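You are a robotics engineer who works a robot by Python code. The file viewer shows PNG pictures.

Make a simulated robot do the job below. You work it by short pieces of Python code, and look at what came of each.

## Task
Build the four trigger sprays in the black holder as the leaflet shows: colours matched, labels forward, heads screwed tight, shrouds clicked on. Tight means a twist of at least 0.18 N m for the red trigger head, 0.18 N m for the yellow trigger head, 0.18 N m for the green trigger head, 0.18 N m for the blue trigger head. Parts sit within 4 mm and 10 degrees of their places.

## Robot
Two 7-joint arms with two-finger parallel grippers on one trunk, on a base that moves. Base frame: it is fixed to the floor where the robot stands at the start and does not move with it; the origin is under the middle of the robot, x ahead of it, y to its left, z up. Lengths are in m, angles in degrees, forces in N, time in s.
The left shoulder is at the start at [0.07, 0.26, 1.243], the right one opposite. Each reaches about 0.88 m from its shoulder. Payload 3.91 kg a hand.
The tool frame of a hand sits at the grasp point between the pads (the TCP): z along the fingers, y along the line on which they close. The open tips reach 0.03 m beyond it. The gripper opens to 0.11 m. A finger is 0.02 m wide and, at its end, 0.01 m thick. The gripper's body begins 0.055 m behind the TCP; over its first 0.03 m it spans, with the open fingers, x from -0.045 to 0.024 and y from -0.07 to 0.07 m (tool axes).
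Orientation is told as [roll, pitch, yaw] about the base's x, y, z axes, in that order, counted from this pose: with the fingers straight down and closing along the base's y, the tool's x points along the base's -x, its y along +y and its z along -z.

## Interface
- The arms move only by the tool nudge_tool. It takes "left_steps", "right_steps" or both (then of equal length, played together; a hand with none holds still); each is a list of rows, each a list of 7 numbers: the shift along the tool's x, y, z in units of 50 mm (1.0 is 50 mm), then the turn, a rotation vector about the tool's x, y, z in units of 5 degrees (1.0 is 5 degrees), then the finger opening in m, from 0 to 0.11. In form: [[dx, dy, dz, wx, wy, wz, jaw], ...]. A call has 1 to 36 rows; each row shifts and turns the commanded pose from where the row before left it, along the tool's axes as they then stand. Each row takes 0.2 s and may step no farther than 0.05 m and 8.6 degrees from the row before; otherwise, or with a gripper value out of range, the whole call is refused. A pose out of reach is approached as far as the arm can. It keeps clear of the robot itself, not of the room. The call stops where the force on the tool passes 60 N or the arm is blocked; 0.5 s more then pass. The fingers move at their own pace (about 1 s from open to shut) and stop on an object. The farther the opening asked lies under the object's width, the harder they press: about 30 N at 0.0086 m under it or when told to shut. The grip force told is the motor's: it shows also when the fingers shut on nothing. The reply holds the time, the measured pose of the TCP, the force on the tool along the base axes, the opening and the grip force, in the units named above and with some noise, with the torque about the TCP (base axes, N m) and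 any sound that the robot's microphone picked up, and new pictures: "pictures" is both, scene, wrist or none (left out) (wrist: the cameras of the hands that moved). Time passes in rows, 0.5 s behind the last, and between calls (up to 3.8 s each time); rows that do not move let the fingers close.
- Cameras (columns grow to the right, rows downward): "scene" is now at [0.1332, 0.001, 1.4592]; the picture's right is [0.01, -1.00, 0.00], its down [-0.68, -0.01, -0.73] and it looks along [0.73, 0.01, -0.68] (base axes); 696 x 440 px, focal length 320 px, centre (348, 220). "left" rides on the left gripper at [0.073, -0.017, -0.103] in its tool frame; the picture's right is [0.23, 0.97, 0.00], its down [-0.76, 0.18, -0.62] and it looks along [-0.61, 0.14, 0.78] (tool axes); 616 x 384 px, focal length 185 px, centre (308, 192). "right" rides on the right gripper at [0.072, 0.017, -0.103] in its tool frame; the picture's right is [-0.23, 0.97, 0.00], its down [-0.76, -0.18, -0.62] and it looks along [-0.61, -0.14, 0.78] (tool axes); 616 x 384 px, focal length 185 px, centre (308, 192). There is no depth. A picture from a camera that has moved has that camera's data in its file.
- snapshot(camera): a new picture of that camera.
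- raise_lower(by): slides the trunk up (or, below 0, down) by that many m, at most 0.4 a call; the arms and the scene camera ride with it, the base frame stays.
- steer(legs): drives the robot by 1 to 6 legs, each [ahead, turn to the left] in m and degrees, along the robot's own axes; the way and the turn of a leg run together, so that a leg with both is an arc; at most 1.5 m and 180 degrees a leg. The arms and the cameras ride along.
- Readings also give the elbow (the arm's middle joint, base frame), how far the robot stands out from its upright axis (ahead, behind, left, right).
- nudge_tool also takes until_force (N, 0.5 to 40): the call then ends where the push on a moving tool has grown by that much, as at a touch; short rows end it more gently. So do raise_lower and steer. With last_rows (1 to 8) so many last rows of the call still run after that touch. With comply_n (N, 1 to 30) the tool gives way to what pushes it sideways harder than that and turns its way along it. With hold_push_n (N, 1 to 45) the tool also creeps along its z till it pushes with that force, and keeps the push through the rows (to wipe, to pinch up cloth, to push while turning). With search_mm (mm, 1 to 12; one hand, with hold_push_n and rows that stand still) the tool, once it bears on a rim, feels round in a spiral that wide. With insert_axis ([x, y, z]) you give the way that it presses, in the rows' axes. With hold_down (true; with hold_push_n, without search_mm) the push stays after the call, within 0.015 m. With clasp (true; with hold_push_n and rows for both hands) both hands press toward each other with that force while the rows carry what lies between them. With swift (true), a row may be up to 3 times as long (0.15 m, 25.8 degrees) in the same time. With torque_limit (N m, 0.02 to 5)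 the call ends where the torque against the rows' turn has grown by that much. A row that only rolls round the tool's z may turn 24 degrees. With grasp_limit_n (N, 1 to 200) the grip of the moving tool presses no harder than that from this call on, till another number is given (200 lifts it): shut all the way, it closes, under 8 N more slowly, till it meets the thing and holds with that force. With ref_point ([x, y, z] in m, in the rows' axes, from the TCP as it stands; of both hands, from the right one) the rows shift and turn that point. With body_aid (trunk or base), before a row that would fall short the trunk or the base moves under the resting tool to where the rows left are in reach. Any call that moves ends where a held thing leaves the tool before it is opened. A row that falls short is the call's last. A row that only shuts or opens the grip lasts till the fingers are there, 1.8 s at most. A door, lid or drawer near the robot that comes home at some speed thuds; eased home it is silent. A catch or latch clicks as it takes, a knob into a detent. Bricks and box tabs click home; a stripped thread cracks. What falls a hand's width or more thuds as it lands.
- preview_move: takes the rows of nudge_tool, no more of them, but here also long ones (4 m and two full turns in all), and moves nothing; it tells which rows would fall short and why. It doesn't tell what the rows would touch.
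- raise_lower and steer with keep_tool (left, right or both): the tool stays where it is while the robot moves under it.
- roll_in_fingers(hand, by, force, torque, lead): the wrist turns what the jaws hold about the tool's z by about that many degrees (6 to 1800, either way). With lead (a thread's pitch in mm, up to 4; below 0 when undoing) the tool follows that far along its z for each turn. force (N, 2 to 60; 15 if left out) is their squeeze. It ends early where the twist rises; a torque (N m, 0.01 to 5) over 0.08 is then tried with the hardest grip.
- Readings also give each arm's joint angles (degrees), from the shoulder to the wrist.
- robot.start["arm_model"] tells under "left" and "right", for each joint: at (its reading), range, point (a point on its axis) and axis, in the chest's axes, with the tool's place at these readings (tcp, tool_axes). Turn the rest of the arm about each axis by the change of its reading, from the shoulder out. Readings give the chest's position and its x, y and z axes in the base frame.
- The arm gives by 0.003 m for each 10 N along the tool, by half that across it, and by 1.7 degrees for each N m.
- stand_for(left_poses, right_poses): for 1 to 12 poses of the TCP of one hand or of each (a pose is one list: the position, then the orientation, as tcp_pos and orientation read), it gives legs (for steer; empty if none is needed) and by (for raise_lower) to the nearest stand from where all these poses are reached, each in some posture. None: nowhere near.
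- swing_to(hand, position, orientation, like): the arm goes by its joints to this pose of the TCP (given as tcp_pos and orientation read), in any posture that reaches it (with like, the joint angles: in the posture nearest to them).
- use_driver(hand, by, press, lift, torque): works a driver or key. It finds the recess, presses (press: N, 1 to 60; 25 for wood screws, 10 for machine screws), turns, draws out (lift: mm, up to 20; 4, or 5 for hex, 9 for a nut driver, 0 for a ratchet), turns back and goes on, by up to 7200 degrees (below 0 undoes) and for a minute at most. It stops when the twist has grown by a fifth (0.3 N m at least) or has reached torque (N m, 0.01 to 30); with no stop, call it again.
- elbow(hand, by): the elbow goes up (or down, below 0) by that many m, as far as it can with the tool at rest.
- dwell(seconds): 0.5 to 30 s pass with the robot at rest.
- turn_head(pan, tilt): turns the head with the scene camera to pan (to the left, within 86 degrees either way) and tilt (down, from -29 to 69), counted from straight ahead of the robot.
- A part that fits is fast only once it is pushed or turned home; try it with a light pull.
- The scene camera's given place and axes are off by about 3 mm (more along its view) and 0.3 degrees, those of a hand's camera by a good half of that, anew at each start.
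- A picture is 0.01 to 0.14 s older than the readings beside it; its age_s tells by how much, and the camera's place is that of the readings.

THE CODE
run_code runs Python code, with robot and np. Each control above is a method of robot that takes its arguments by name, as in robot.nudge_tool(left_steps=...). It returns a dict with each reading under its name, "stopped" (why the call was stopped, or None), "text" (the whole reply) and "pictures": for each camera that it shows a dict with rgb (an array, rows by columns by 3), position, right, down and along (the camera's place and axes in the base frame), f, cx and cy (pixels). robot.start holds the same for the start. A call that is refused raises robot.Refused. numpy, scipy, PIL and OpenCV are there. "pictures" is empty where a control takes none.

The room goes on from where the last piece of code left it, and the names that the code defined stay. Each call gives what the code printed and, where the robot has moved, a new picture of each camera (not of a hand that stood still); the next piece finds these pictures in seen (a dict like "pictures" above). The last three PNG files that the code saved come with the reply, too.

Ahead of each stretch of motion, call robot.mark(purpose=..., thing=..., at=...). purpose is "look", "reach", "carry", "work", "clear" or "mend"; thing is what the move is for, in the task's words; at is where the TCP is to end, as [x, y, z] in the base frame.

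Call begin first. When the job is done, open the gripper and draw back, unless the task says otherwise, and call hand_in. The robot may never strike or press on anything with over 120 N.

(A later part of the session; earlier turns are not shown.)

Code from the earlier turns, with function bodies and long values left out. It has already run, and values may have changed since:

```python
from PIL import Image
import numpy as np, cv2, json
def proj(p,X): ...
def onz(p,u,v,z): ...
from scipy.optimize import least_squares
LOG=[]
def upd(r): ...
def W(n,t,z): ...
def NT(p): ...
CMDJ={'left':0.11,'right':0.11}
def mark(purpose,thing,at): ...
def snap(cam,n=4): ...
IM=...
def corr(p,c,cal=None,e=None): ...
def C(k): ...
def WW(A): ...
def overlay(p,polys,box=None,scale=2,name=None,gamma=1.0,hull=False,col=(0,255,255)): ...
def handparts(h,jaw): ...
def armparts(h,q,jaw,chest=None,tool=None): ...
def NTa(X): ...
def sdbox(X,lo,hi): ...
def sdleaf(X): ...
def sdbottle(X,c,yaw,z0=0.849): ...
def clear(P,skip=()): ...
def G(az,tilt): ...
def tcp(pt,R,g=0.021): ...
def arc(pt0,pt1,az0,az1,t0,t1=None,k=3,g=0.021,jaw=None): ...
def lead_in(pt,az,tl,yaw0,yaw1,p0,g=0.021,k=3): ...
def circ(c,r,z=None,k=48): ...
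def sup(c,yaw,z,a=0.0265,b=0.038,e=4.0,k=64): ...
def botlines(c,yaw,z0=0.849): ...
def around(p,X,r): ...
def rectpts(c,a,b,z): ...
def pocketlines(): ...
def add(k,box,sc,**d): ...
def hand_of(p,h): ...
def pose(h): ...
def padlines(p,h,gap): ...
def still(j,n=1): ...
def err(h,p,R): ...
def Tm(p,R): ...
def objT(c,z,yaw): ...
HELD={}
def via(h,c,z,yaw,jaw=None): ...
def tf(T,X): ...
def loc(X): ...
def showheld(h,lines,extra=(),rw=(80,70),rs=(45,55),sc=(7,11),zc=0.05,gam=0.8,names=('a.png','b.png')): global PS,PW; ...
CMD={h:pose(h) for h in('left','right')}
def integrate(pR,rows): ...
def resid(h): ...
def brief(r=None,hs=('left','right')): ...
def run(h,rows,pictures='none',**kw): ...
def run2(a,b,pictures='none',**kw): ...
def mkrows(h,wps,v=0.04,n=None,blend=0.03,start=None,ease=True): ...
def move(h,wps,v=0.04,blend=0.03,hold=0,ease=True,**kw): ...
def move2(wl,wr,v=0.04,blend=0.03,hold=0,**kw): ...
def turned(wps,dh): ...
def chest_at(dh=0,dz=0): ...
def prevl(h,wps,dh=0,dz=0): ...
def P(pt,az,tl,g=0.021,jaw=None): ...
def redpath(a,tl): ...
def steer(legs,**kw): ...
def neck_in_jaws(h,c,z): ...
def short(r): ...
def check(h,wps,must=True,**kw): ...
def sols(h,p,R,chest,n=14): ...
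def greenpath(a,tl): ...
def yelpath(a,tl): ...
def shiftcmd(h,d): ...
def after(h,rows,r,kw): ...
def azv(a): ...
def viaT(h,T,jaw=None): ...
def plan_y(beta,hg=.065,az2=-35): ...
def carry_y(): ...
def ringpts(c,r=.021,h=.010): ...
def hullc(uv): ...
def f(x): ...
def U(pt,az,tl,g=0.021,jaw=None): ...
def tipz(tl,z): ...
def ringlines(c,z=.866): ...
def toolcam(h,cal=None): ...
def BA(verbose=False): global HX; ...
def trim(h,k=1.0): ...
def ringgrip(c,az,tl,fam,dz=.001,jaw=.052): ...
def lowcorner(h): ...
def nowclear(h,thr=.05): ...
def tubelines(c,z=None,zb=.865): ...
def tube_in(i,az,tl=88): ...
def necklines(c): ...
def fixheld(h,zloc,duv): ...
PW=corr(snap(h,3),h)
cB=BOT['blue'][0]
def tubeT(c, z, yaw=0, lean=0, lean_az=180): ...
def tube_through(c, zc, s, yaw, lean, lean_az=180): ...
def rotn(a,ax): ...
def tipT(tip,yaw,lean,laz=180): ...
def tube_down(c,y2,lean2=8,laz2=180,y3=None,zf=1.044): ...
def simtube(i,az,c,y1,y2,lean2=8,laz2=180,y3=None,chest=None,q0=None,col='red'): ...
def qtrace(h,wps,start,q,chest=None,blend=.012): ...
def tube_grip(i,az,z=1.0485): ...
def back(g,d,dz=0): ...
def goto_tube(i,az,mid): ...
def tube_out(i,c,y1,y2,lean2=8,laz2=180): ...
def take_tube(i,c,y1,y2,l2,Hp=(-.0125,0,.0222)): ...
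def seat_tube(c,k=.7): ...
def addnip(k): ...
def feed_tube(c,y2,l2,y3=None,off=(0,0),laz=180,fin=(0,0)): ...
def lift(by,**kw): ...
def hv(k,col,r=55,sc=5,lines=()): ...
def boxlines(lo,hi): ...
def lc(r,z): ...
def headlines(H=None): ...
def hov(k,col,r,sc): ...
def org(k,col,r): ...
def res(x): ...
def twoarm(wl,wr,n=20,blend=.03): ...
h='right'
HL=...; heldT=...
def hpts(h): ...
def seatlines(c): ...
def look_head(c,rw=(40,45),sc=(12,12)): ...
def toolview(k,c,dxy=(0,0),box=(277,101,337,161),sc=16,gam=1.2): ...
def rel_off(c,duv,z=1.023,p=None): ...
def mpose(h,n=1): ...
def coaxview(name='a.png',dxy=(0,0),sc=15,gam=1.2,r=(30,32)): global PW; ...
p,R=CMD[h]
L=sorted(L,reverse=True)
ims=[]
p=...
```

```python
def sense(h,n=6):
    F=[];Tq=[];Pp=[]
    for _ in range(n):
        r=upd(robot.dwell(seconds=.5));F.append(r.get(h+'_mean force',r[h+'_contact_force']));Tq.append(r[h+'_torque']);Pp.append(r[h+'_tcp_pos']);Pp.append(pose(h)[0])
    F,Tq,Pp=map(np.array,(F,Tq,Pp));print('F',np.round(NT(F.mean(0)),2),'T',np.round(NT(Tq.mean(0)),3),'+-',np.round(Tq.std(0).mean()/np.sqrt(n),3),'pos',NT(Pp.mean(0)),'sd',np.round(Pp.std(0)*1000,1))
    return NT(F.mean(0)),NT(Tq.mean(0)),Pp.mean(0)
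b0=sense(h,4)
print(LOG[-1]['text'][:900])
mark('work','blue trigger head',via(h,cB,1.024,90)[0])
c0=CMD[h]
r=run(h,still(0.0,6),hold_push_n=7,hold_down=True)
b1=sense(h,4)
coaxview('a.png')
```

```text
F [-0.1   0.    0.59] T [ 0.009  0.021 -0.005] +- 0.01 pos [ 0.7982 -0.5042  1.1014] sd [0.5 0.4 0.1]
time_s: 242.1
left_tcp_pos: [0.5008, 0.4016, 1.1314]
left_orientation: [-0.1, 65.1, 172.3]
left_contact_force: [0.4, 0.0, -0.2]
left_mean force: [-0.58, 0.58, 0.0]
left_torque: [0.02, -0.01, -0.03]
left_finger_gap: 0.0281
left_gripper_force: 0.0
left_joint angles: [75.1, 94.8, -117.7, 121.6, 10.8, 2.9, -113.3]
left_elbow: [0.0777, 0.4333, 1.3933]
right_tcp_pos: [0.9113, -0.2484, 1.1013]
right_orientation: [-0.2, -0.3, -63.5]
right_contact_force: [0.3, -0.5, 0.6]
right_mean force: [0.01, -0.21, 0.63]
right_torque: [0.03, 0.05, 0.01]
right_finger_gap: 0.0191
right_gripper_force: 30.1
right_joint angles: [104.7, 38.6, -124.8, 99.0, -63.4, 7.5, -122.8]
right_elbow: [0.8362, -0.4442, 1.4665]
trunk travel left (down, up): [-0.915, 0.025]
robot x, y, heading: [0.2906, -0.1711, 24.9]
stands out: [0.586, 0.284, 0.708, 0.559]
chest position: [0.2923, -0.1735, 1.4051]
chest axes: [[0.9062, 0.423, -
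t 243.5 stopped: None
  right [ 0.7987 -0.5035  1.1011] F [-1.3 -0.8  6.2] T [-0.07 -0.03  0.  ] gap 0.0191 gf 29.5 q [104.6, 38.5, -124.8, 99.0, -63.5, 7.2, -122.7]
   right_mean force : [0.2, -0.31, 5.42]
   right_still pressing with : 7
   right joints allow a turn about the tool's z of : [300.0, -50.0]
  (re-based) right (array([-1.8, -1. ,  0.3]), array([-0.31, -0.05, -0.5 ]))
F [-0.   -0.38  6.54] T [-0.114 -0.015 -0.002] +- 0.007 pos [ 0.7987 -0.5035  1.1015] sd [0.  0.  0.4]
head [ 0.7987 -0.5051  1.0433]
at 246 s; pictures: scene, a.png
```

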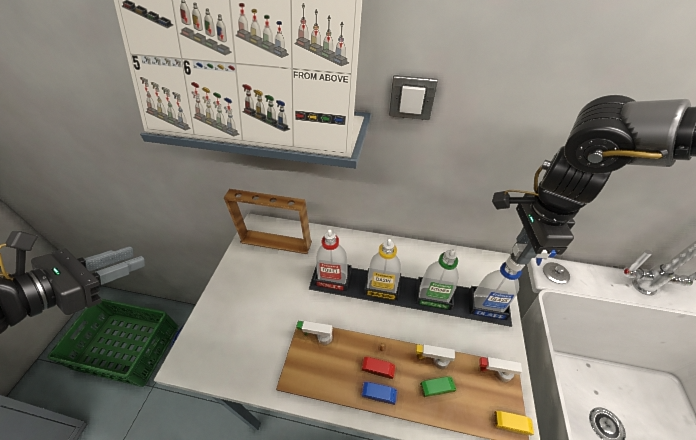

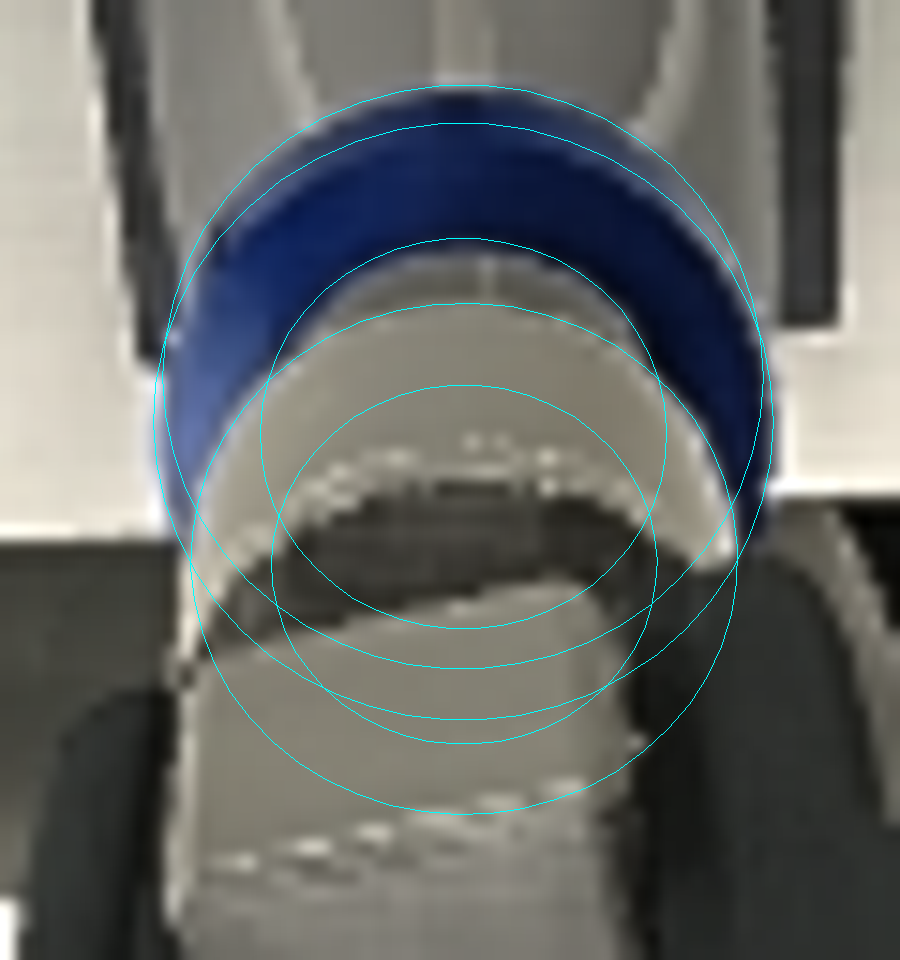

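```python
p,R=CMD[h]
r=move(h,[(p+W(0,0,.003),R,0.0),(p+W(.0002,-.0011,.003),R,0.0)],v=.002,blend=0,ease=False,hold=1)
coaxview('b.png')
p,R=CMD[h]
r=move(h,[(p+W(0,0,-.018),R,0.0)],v=.002,blend=0,ease=False,until_force=3)
coaxview('a.png')
```

```text
t 246.4 stopped: None
  right [ 0.7988 -0.5044  1.1013] F [-0.3  0.7  2.6] T [-0.04  0.    0.  ] gap 0.0191 gf 29.8 q [104.6, 38.7, -124.7, 99.0, -63.4, 7.4, -122.9]
   right joints allow a turn about the tool's z of : [300.0, -50.0]
  actual-cmd right [ 0.4  0.6 -2.7] [0.18 0.18 0.06]
head [ 0.7991 -0.5055  1.0436]
t 247.4 stopped: stopped in row 3 (right hand): the force on the tool changed by as much as was asked; the commanded pose now lies on the row's line, as far along as the tool got
  right [ 0.799  -0.505   1.1002] F [-0.1 -0.1  0.5] T [-0.02 -0.01  0.01] gap 0.0191 gf 30.5 q [104.6, 38.7, -124.6, 99.0, -63.5, 7.5, -122.9]
   right joints allow a turn about the tool's z of : [300.0, -50.0]
   stopped in row 3 (right hand) : the force on the tool changed by as much as was asked; the commanded pose now lies on the row's line, as far along as the tool got
  (on the line) actual-cmd right [ 0.7  0.5 -0. ] [0.2  0.25 0.04]
head [ 0.7993 -0.5056  1.0437]
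at 247 s; pictures: scene, b.png, a.png
```

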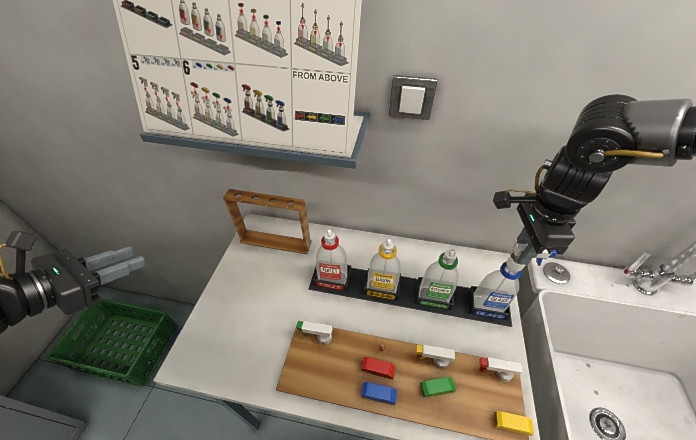

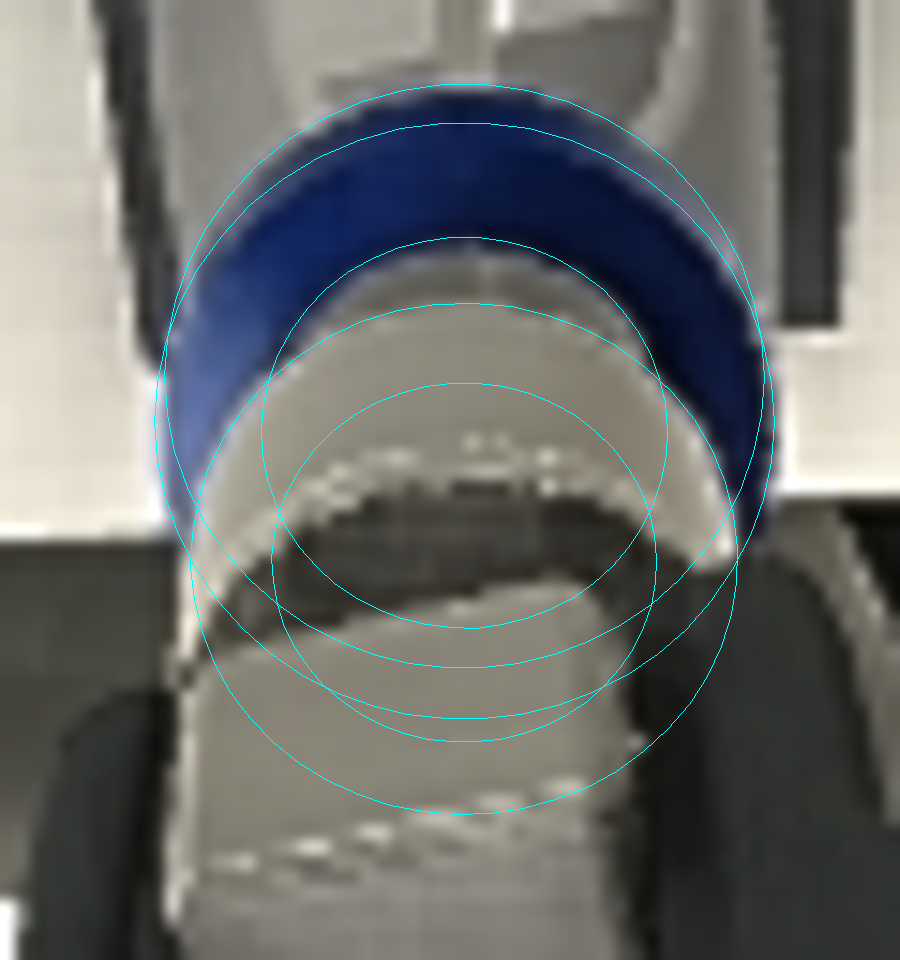

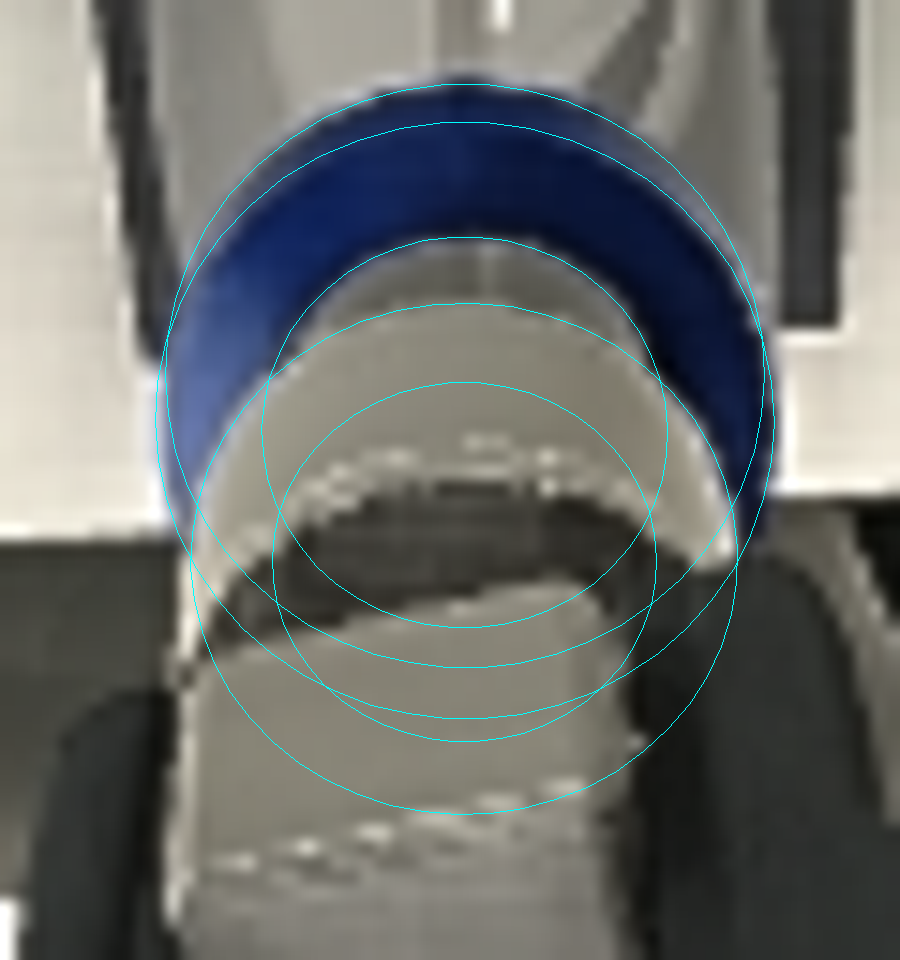

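```python
mark('mend','blue trigger head',CMD[h][0])
r=run(h,still(0.0,5),hold_push_n=6,hold_down=True)
b2=sense(h,3)
def contact_at(F,Tq,rz=-.0586):
    rt=(Tq[0]+rz*F[1])/F[2];rn=(rz*F[0]-Tq[1])/F[2];off=NT(heldT(h)[:3,3]-pose(h)[0])[:2];return np.round((np.array([rn,rt])-off)*1000,1)
print('contact rel. axis',contact_at(*b2[:2]),contact_at(*b1[:2]))
p,R=CMD[h]
r=move(h,[(p+W(0,0,.026),R,0.0)],v=.008,hold=1)
coaxview('a.png',r=(30,36),gam=1.0);IM['R38']=(snap('right',10),'right')
p=C('R38');im=np.clip((p['f32'][100:145,285:335]-90)*3,0,255).astype(np.uint8);Image.fromarray(im).resize((1000,900),Image.BICUBIC).save('b.png')
p=C('R36');im=np.clip((p['f32'][100:145,285:335]-90)*3,0,255).astype(np.uint8);Image.fromarray(im).resize((1000,900),Image.BICUBIC).save('c.png')
```

```text
t 248.6 stopped: None
  right [ 0.7989 -0.5049  1.1   ] F [0.7 0.1 5.1] T [-0.05 -0.03  0.  ] gap 0.0191 gf 29.8 q [104.5, 38.7, -124.6, 98.8, -63.5, 7.3, -123.0]
   right_mean force : [-0.54, -0.06, 4.87]
   right_still pressing with : 6
   right joints allow a turn about the tool's z of : [300.0, -50.0]
  (re-based) right (array([ 0.8, -0.7, -1.4]), array([ 0.23, -0.01, -0.02]))
F [-0.37 -0.09  6.06] T [-0.062  0.002 -0.013] +- 0.01 pos [ 0.7995 -0.5052  1.1005] sd [0.5 0.1 0.5]
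contact rel. axis [ 3.3 -8. ] [  2.3 -12.6]
t 251.5 stopped: None
  right [ 0.7988 -0.5046  1.1223] F [-0.7  0.6 -0.2] T [-0.04  0.   -0.02] gap 0.0191 gf 30.2 q [107.1, 39.1, -123.8, 99.8, -65.7, 9.3, -122.8]
   right joints allow a turn about the tool's z of : [300.0, -50.0]
  actual-cmd right [-0.8  1.3 -2.5] [0.12 0.18 0.06]
head [ 0.7988 -0.5054  1.0658]
at 252 s; pictures: scene, right, a.png, b.png, c.png
```

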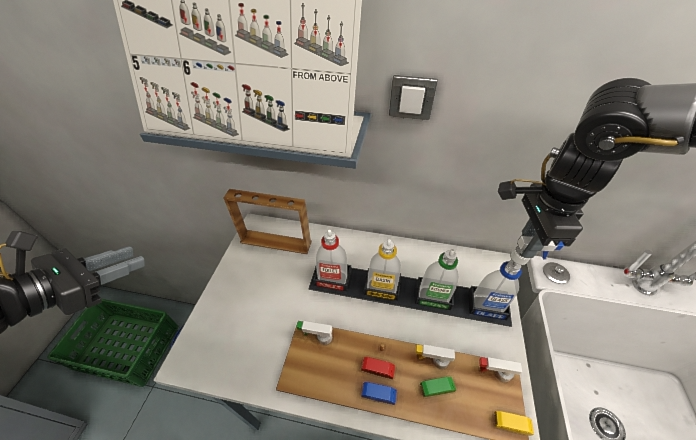

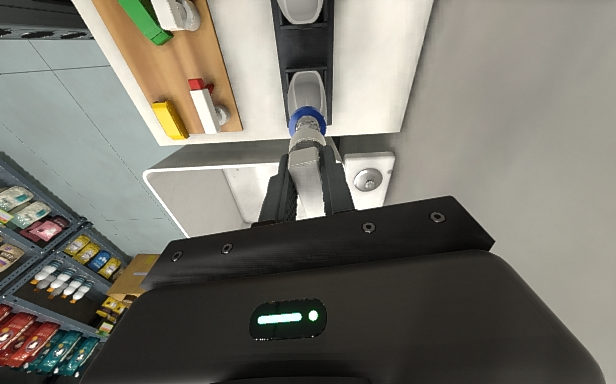

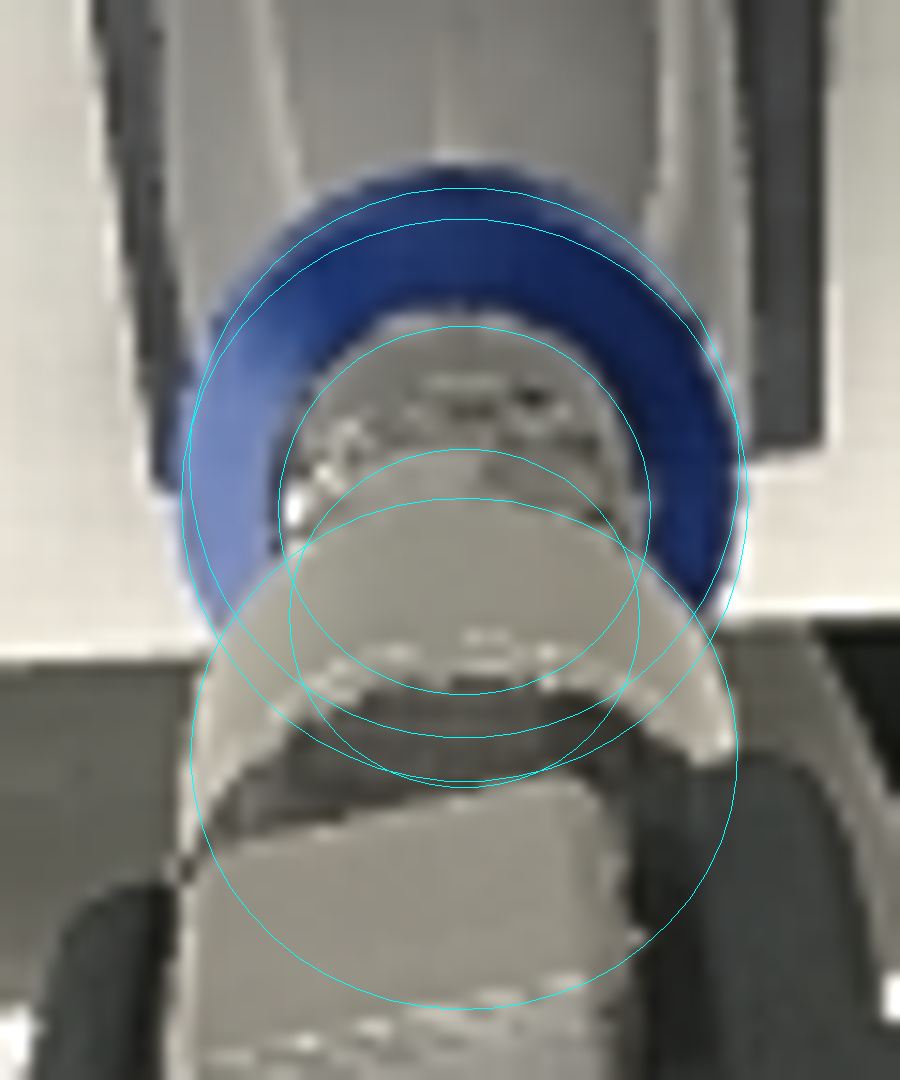

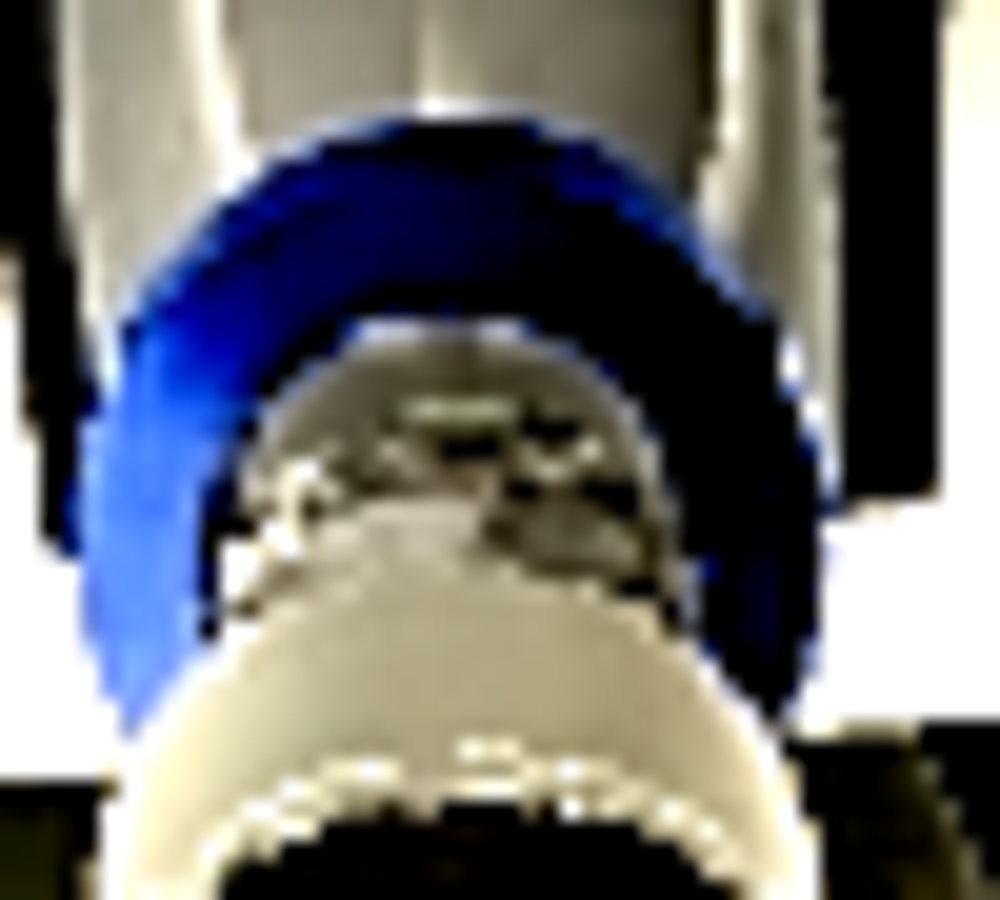

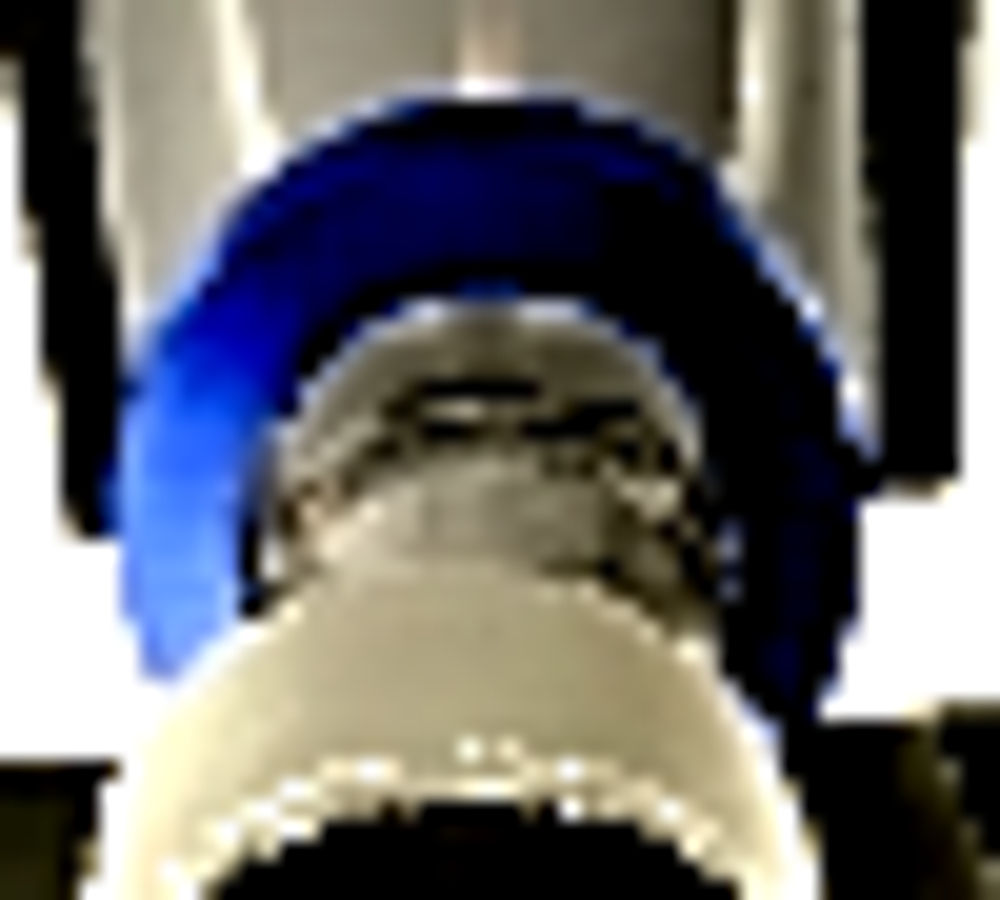

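```python
def ringfit(p=None,z=1.023,show=None):
    # centre of the coloured ring from its outer silhouette, relative to the held head's axis (mm, table frame)
    p=p or PW;T=heldT(h);c0=NT(T[:3,3])[:2];f=p['f32'];sat=(f.max(2)-f.min(2))/(f.mean(2)+25)
    cam=NT(p['position'])[:2]-c0;a0=np.arctan2(cam[1],cam[0]);pts=[]
    from scipy.ndimage import map_coordinates
    for a in a0+np.radians(np.arange(-85,86,5)):
        rr=np.arange(.0165,.029,.0001);X=WW(np.c_[c0[0]+rr*np.cos(a),c0[1]+rr*np.sin(a),np.full(len(rr),z)]);uv=proj(p,X)-.5
        lum=map_coordinates(f.mean(2),[uv[:,1],uv[:,0]],order=1);s=map_coordinates(sat,[uv[:,1],uv[:,0]],order=1)
        hi=s[:35].max();lo=np.median(s[-20:])
        if hi-lo<.15: continue
        i=np.where(s>(hi+lo)/2)[0].max()
        if i<len(rr)-3: pts.append(uv[i]+.5)
    pts=np.array(pts);aa=np.linspace(0,2*np.pi,361)
    def res(d):
        U_=np.vstack([proj(p,WW(np.c_[c0[0]+d[0]+.021*np.cos(aa),c0[1]+d[1]+.021*np.sin(aa),np.full(361,zz)])) for zz in(z,z-.008)]).astype(np.float32)
        H_=cv2.convexHull(U_);return np.array([cv2.pointPolygonTest(H_,(float(u),float(v)),True) for u,v in pts])-d[2]*1000
    s=least_squares(res,[0,0,0],diff_step=None,x_scale=.001,jac=lambda d:np.array([(res(d+e)-res(d-e))/.0004 for e in np.eye(3)*.0002]).T,loss='soft_l1',f_scale=.3)
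    print('ring - head (mm)',np.round(s.x[:2]*1000,2),'edge bias px',round(s.x[2]*1000,2),'n',len(pts),'rms',round(np.std(s.fun),2));return s.x[:2]
d_hi=ringfit()
p,R=CMD[h]
r=move(h,[(p+W(0,0,-.0195),R,0.0)],v=.006,hold=1)
coaxview('a.png');d=ringfit()
```

```text
ring - head (mm) [-1.02  0.1 ] edge bias px 0.41 n 35 rms 0.48
t 252.8 stopped: None
  right [ 0.8006 -0.504   1.1056] F [-0.1  0.3 -0.4] T [-0.01  0.01  0.01] gap 0.0191 gf 29.9 q [104.9, 38.9, -124.0, 99.0, -64.3, 7.7, -123.0]
   right joints allow a turn about the tool's z of : [300.0, -50.0]
  actual-cmd right [-0.9  0.9 -1.7] [-0.05  0.32  0.02]
head [ 0.7985 -0.506   1.0471]
ring - head (mm) [-0.74 -0.4 ] edge bias px 0.69 n 35 rms 0.55
at 253 s; pictures: scene, right, a.png
```

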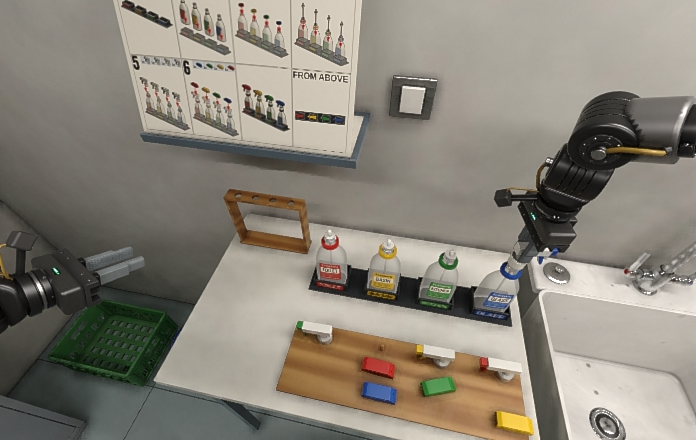

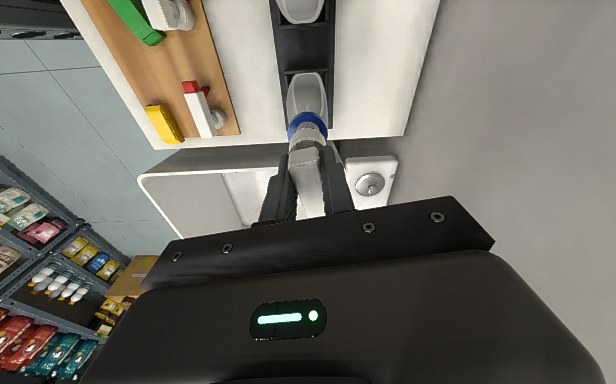

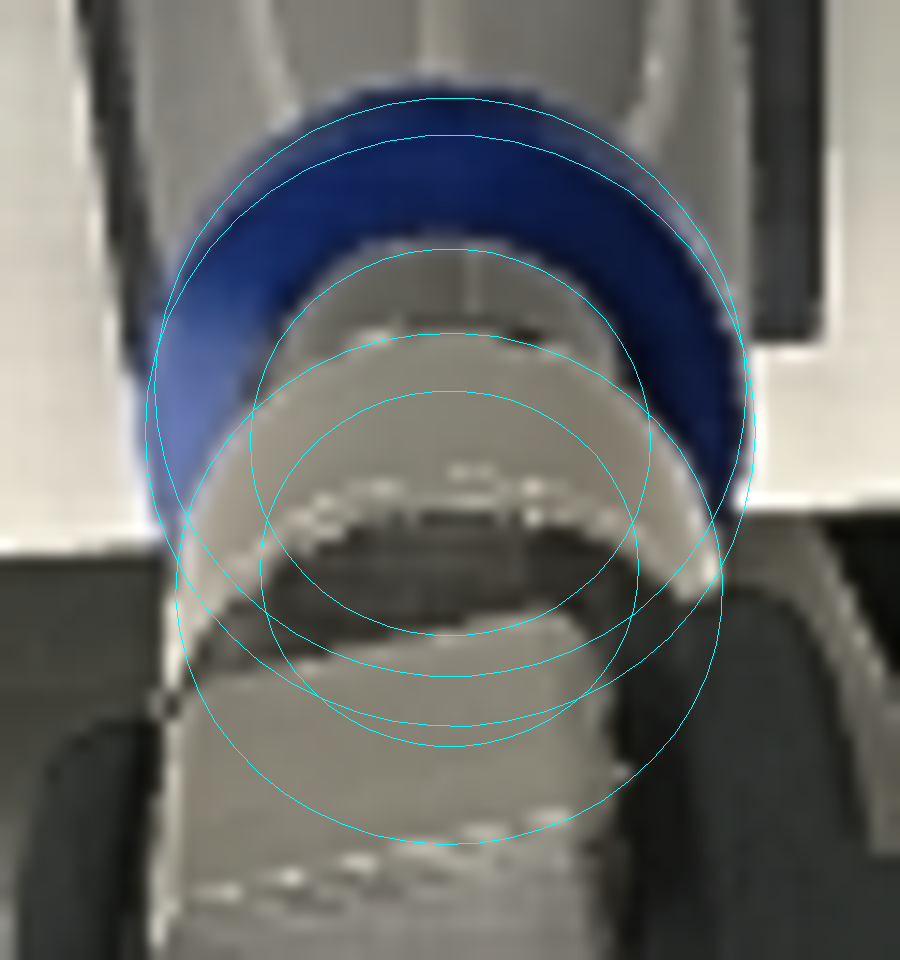

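```python
p,R=CMD[h]
r=move(h,[(p+W(-.0006,-.0006,-.001),R,0.0)],hold=1)
coaxview('b.png');d=ringfit()
p,R=CMD[h]
r=move(h,[(p+W(0,0,-.019),R,0.0)],v=.0015,blend=0,ease=False,until_force=2.5)
coaxview('a.png');d=ringfit()
```

```text
t 253.3 stopped: None
  right [ 0.799  -0.5045  1.1031] F [ 0.4 -0.4 -0.9] T [ 0.   -0.02  0.01] gap 0.0191 gf 30.3 q [104.7, 39.0, -124.1, 99.1, -64.2, 7.5, -123.1]
   right joints allow a turn about the tool's z of : [300.0, -50.0]
  actual-cmd right [-0.2  0.9 -2.6] [0.08 0.14 0.11]
head [ 0.7988 -0.5064  1.0452]
ring - head (mm) [-0.13  0.96] edge bias px 0.95 n 35 rms 0.5
t 254.7 stopped: stopped in row 4 (right hand): the force on the tool changed by as much as was asked; the commanded pose now lies on the row's line, as far along as the tool got
  right [ 0.7988 -0.5042  1.1001] F [ 1.1 -0.1  0.3] T [ 0.02 -0.02 -0.01] gap 0.0191 gf 29.6 q [104.3, 39.0, -124.1, 99.0, -64.0, 7.2, -123.1]
   right joints allow a turn about the tool's z of : [300.0, -50.0]
   stopped in row 4 (right hand) : the force on the tool changed by as much as was asked; the commanded pose now lies on the row's line, as far along as the tool got
  (on the line) actual-cmd right [ 0.2  1.2 -0. ] [-0.01  0.23 -0.01]
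head [ 0.799  -0.5062  1.0416]
ring - head (mm) [0.54 0.66] edge bias px 0.86 n 35 rms 0.46
at 255 s; pictures: scene, right, b.png, a.png
```

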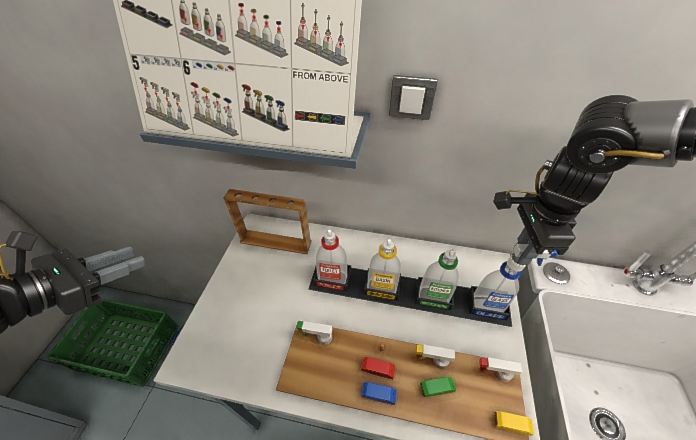

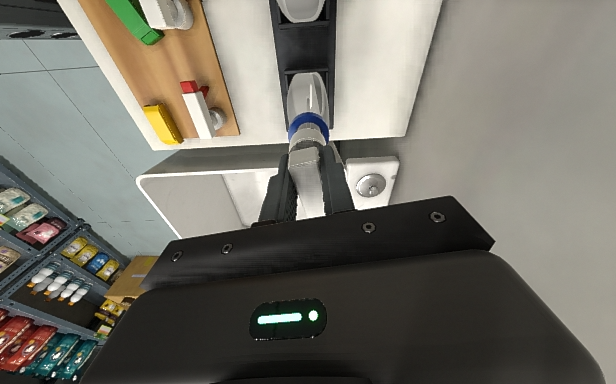

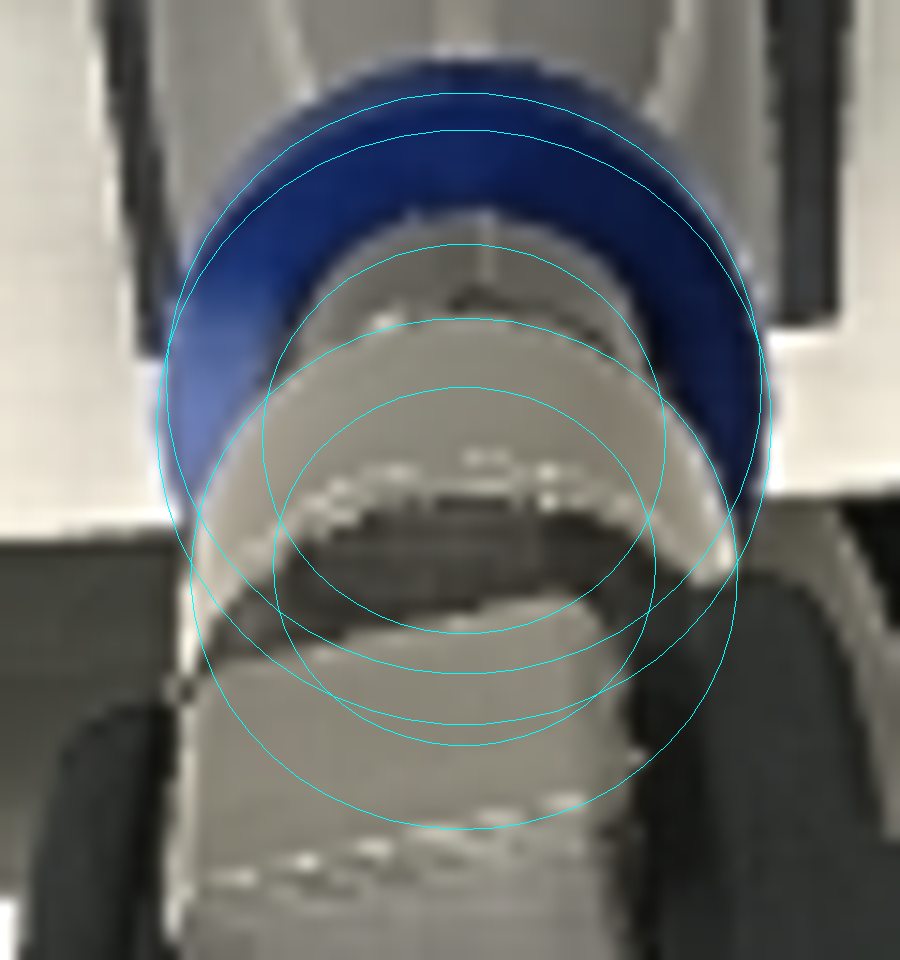

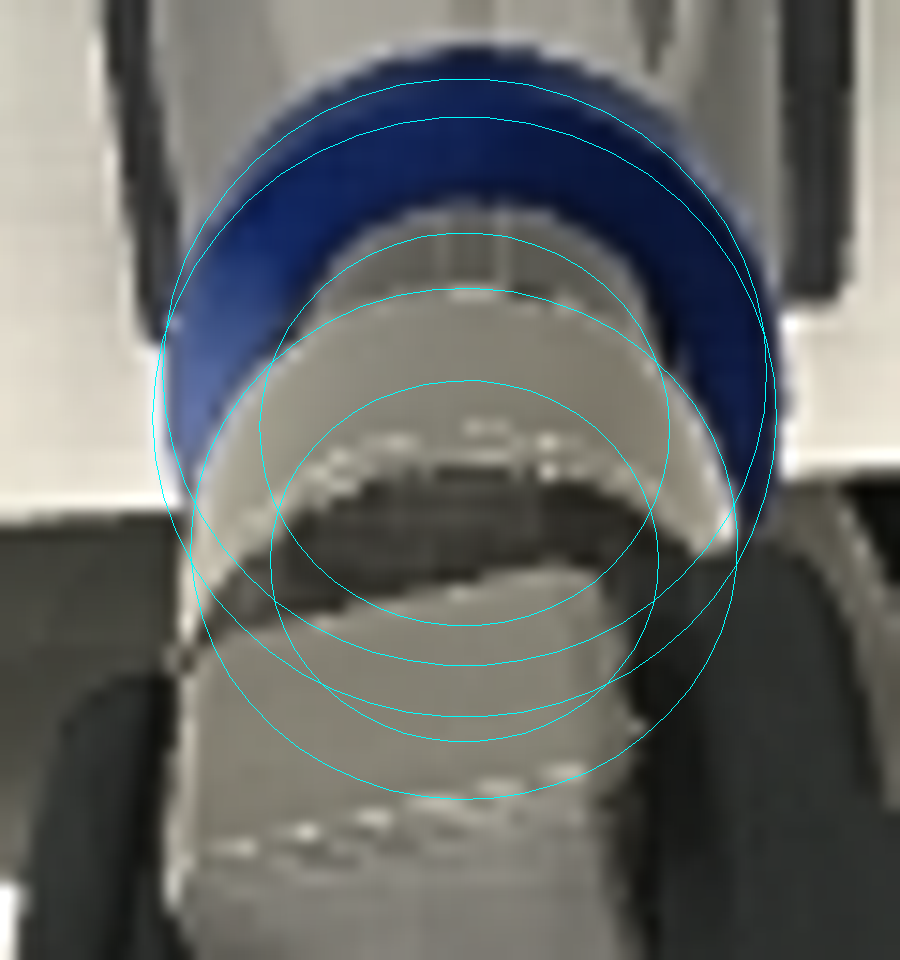

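```python
def probe(h,F=5,n=3):
    # press by the arm's own give, read, and ease off again
    p,R=CMD[h];dz=F*.0003
    r=run(h,mkrows(h,[(p-[0,0,dz],R,0.0)])+still(0.0,2));b=sense(h,n);print('contact rel. axis',contact_at(*b[:2]),'head z',round(b[2][2]-HELD[h][2,3],4));return b
b3=probe(h,7)
```

```text
t 255.4 stopped: None
  right [ 0.7982 -0.5049  1.0975] F [-0.   0.2 -0.7] T [-0.    0.03 -0.04] gap 0.0191 gf 30.0 q [104.0, 38.9, -124.1, 98.9, -63.8, 7.0, -123.1]
   right_mean force : [0.23, 0.12, -0.12]
   right joints allow a turn about the tool's z of : [300.0, -50.0]
  actual-cmd right [ 0.9  0.6 -0.4] [-0.03  0.29  0.03]
F [-0.03 -0.17 -0.09] T [-0.016  0.005 -0.003] +- 0.006 pos [ 0.799  -0.5052  1.098 ] sd [1.  0.1 0.1]
contact rel. axis [33. 70.] head z 1.0394
at 257 s; pictures: scene
```

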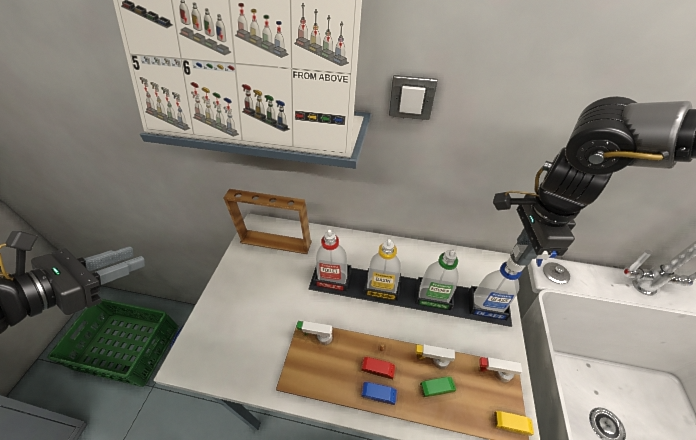

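```python
coaxview('b.png')
mark('carry','blue trigger head',via(h,cB,1.03,280)[0])
p,R=CMD[h]
r=move(h,[(p+W(.0003,.001,-.003),R,0.0),(p+W(.0003,.001,-.017),R,0.0)],v=.0025,blend=0,ease=False,until_force=3)
coaxview('a.png')
PS=corr(snap('scene',5),'scene');T=heldT(h)
overlay(PS,[tf(T,HL[0]),circ(cB,.021,1.023)],around(PS,W(*cB,1.04),30),15,'c.png',1.1)
```

```text
head [ 0.7997 -0.5068  1.0395]
t 258.5 stopped: stopped in row 5 (right hand): the force on the tool changed by as much as was asked; the commanded pose now lies on the row's line, as far along as the tool got
  right [ 0.7983 -0.5047  1.0897] F [ 0.4 -0.2  0.2] T [0.01 0.01 0.04] gap 0.0191 gf 30.1 q [103.0, 38.7, -124.2, 98.3, -63.2, 6.4, -123.4]
   right joints allow a turn about the tool's z of : [300.0, -50.0]
   stopped in row 5 (right hand) : the force on the tool changed by as much as was asked; the commanded pose now lies on the row's line, as far along as the tool got
  (on the line) actual-cmd right [-1.4  0.5 -0. ] [0.05 0.21 0.07]
head [ 0.7978 -0.5058  1.0314]
at 258 s; pictures: scene, right, b.png, a.png, c.png
```

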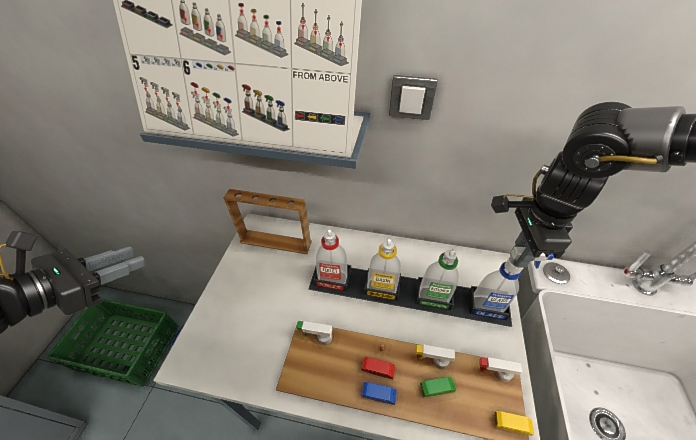

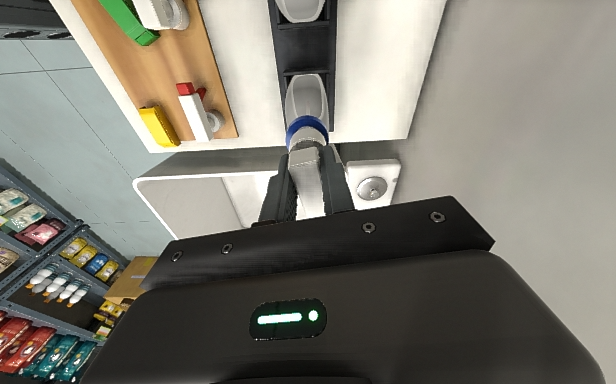

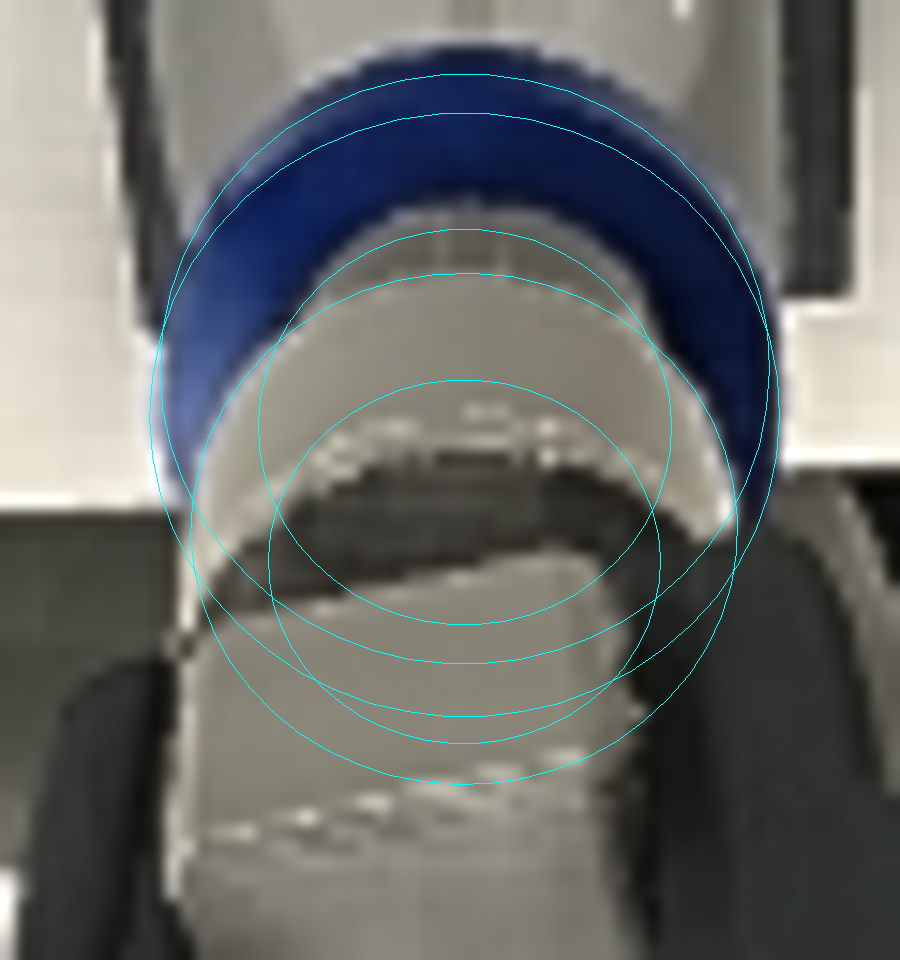

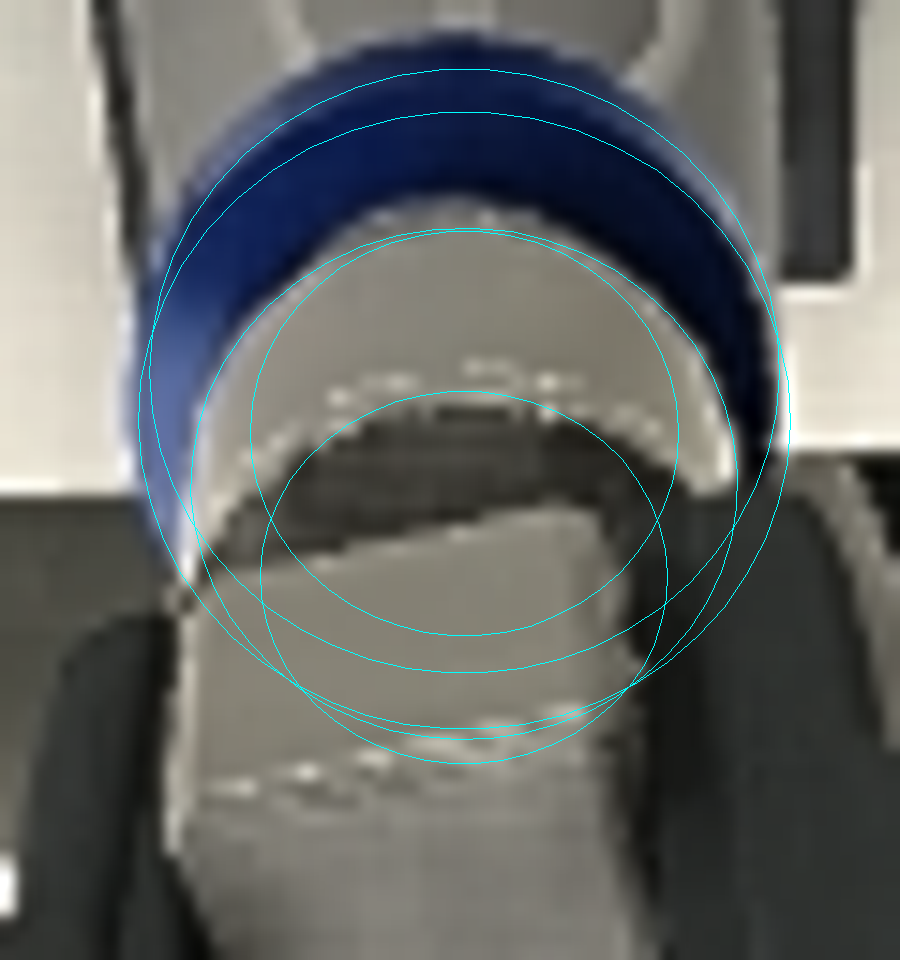

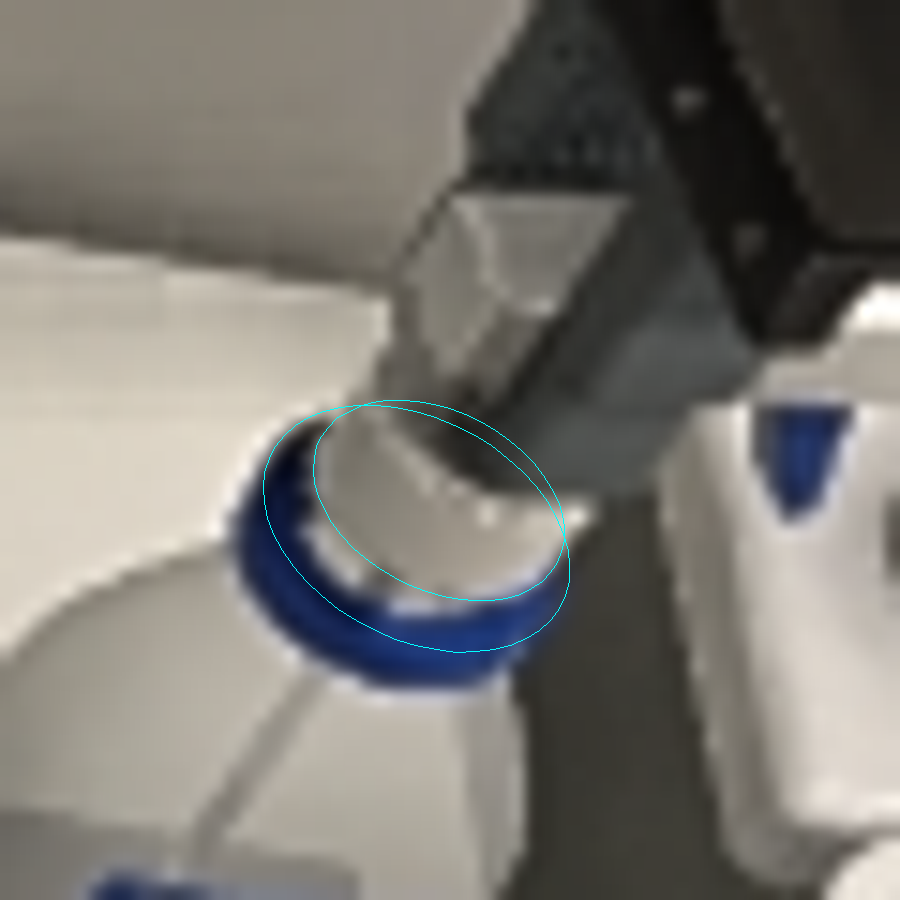

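```python
def headaz(h):
    x=NT(heldT(h)[:3,0]);return np.degrees(np.arctan2(x[1],x[0]))
def roll(h,deg,step=12,**kw):
    n=int(np.ceil(abs(deg)/step));rows=[[0,0,0,0,0,deg/n/5,CMDJ[h]]]*n
    r=run(h,rows,**kw);T=heldT(h)
    print('nozzle az',round(headaz(h),1),'head',NT(T[:3,3]),'tcp z',r[h+'_tcp_pos'][2],'Tz',r[h+'_torque'][2]);return r
mark('work','blue trigger head',CMD[h][0]-[0,0,.007])
print(headaz(h))
r=roll(h,96,12,hold_push_n=5,torque_limit=.12)
print(r['text'][-500:])
coaxview('a.png')
```

```text
-80.44815004615036
t 260.5 stopped: None
  right [ 0.7981 -0.5037  1.0899] F [-1.3 -0.4  4.3] T [-0.09  0.29  0.04] gap 0.0191 gf 30.1 q [95.5, 41.3, -110.6, 96.4, -73.2, 2.7, -31.1]
   right joints allow a turn about the tool's z of : [200.0, -150.0]
  (re-based) right (array([-2.2,  0. , -0.4]), array([-0.21,  0.58,  0.44]))
nozzle az -176.1 head [ 0.7954 -0.505   1.031 ] tcp z 1.0899 Tz 0.04
inger_gap: 0.0191
right_gripper_force: 30.1
right_joint angles: [95.5, 41.3, -110.6, 96.4, -73.2, 2.7, -31.1]
right_elbow: [0.837, -0.4607, 1.4232]
right joints allow a turn about the tool's z of: [200.0, -150.0]
trunk travel left (down, up): [-0.915, 0.025]
robot x, y, heading: [0.2905, -0.1711, 24.9]
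stands out: [0.629, 0.284, 0.709, 0.567]
chest position: [0.2915, -0.1741, 1.4057]
chest axes: [[0.9061, 0.423, 0.0005], [-0.423, 0.9061, -0.0003], [-0.0006, 0.0, 1.0]]
head pan, tilt: [3.1, 48.0]
head [ 0.7954 -0.505   1.031 ]
at 261 s; pictures: scene, right, a.png
```

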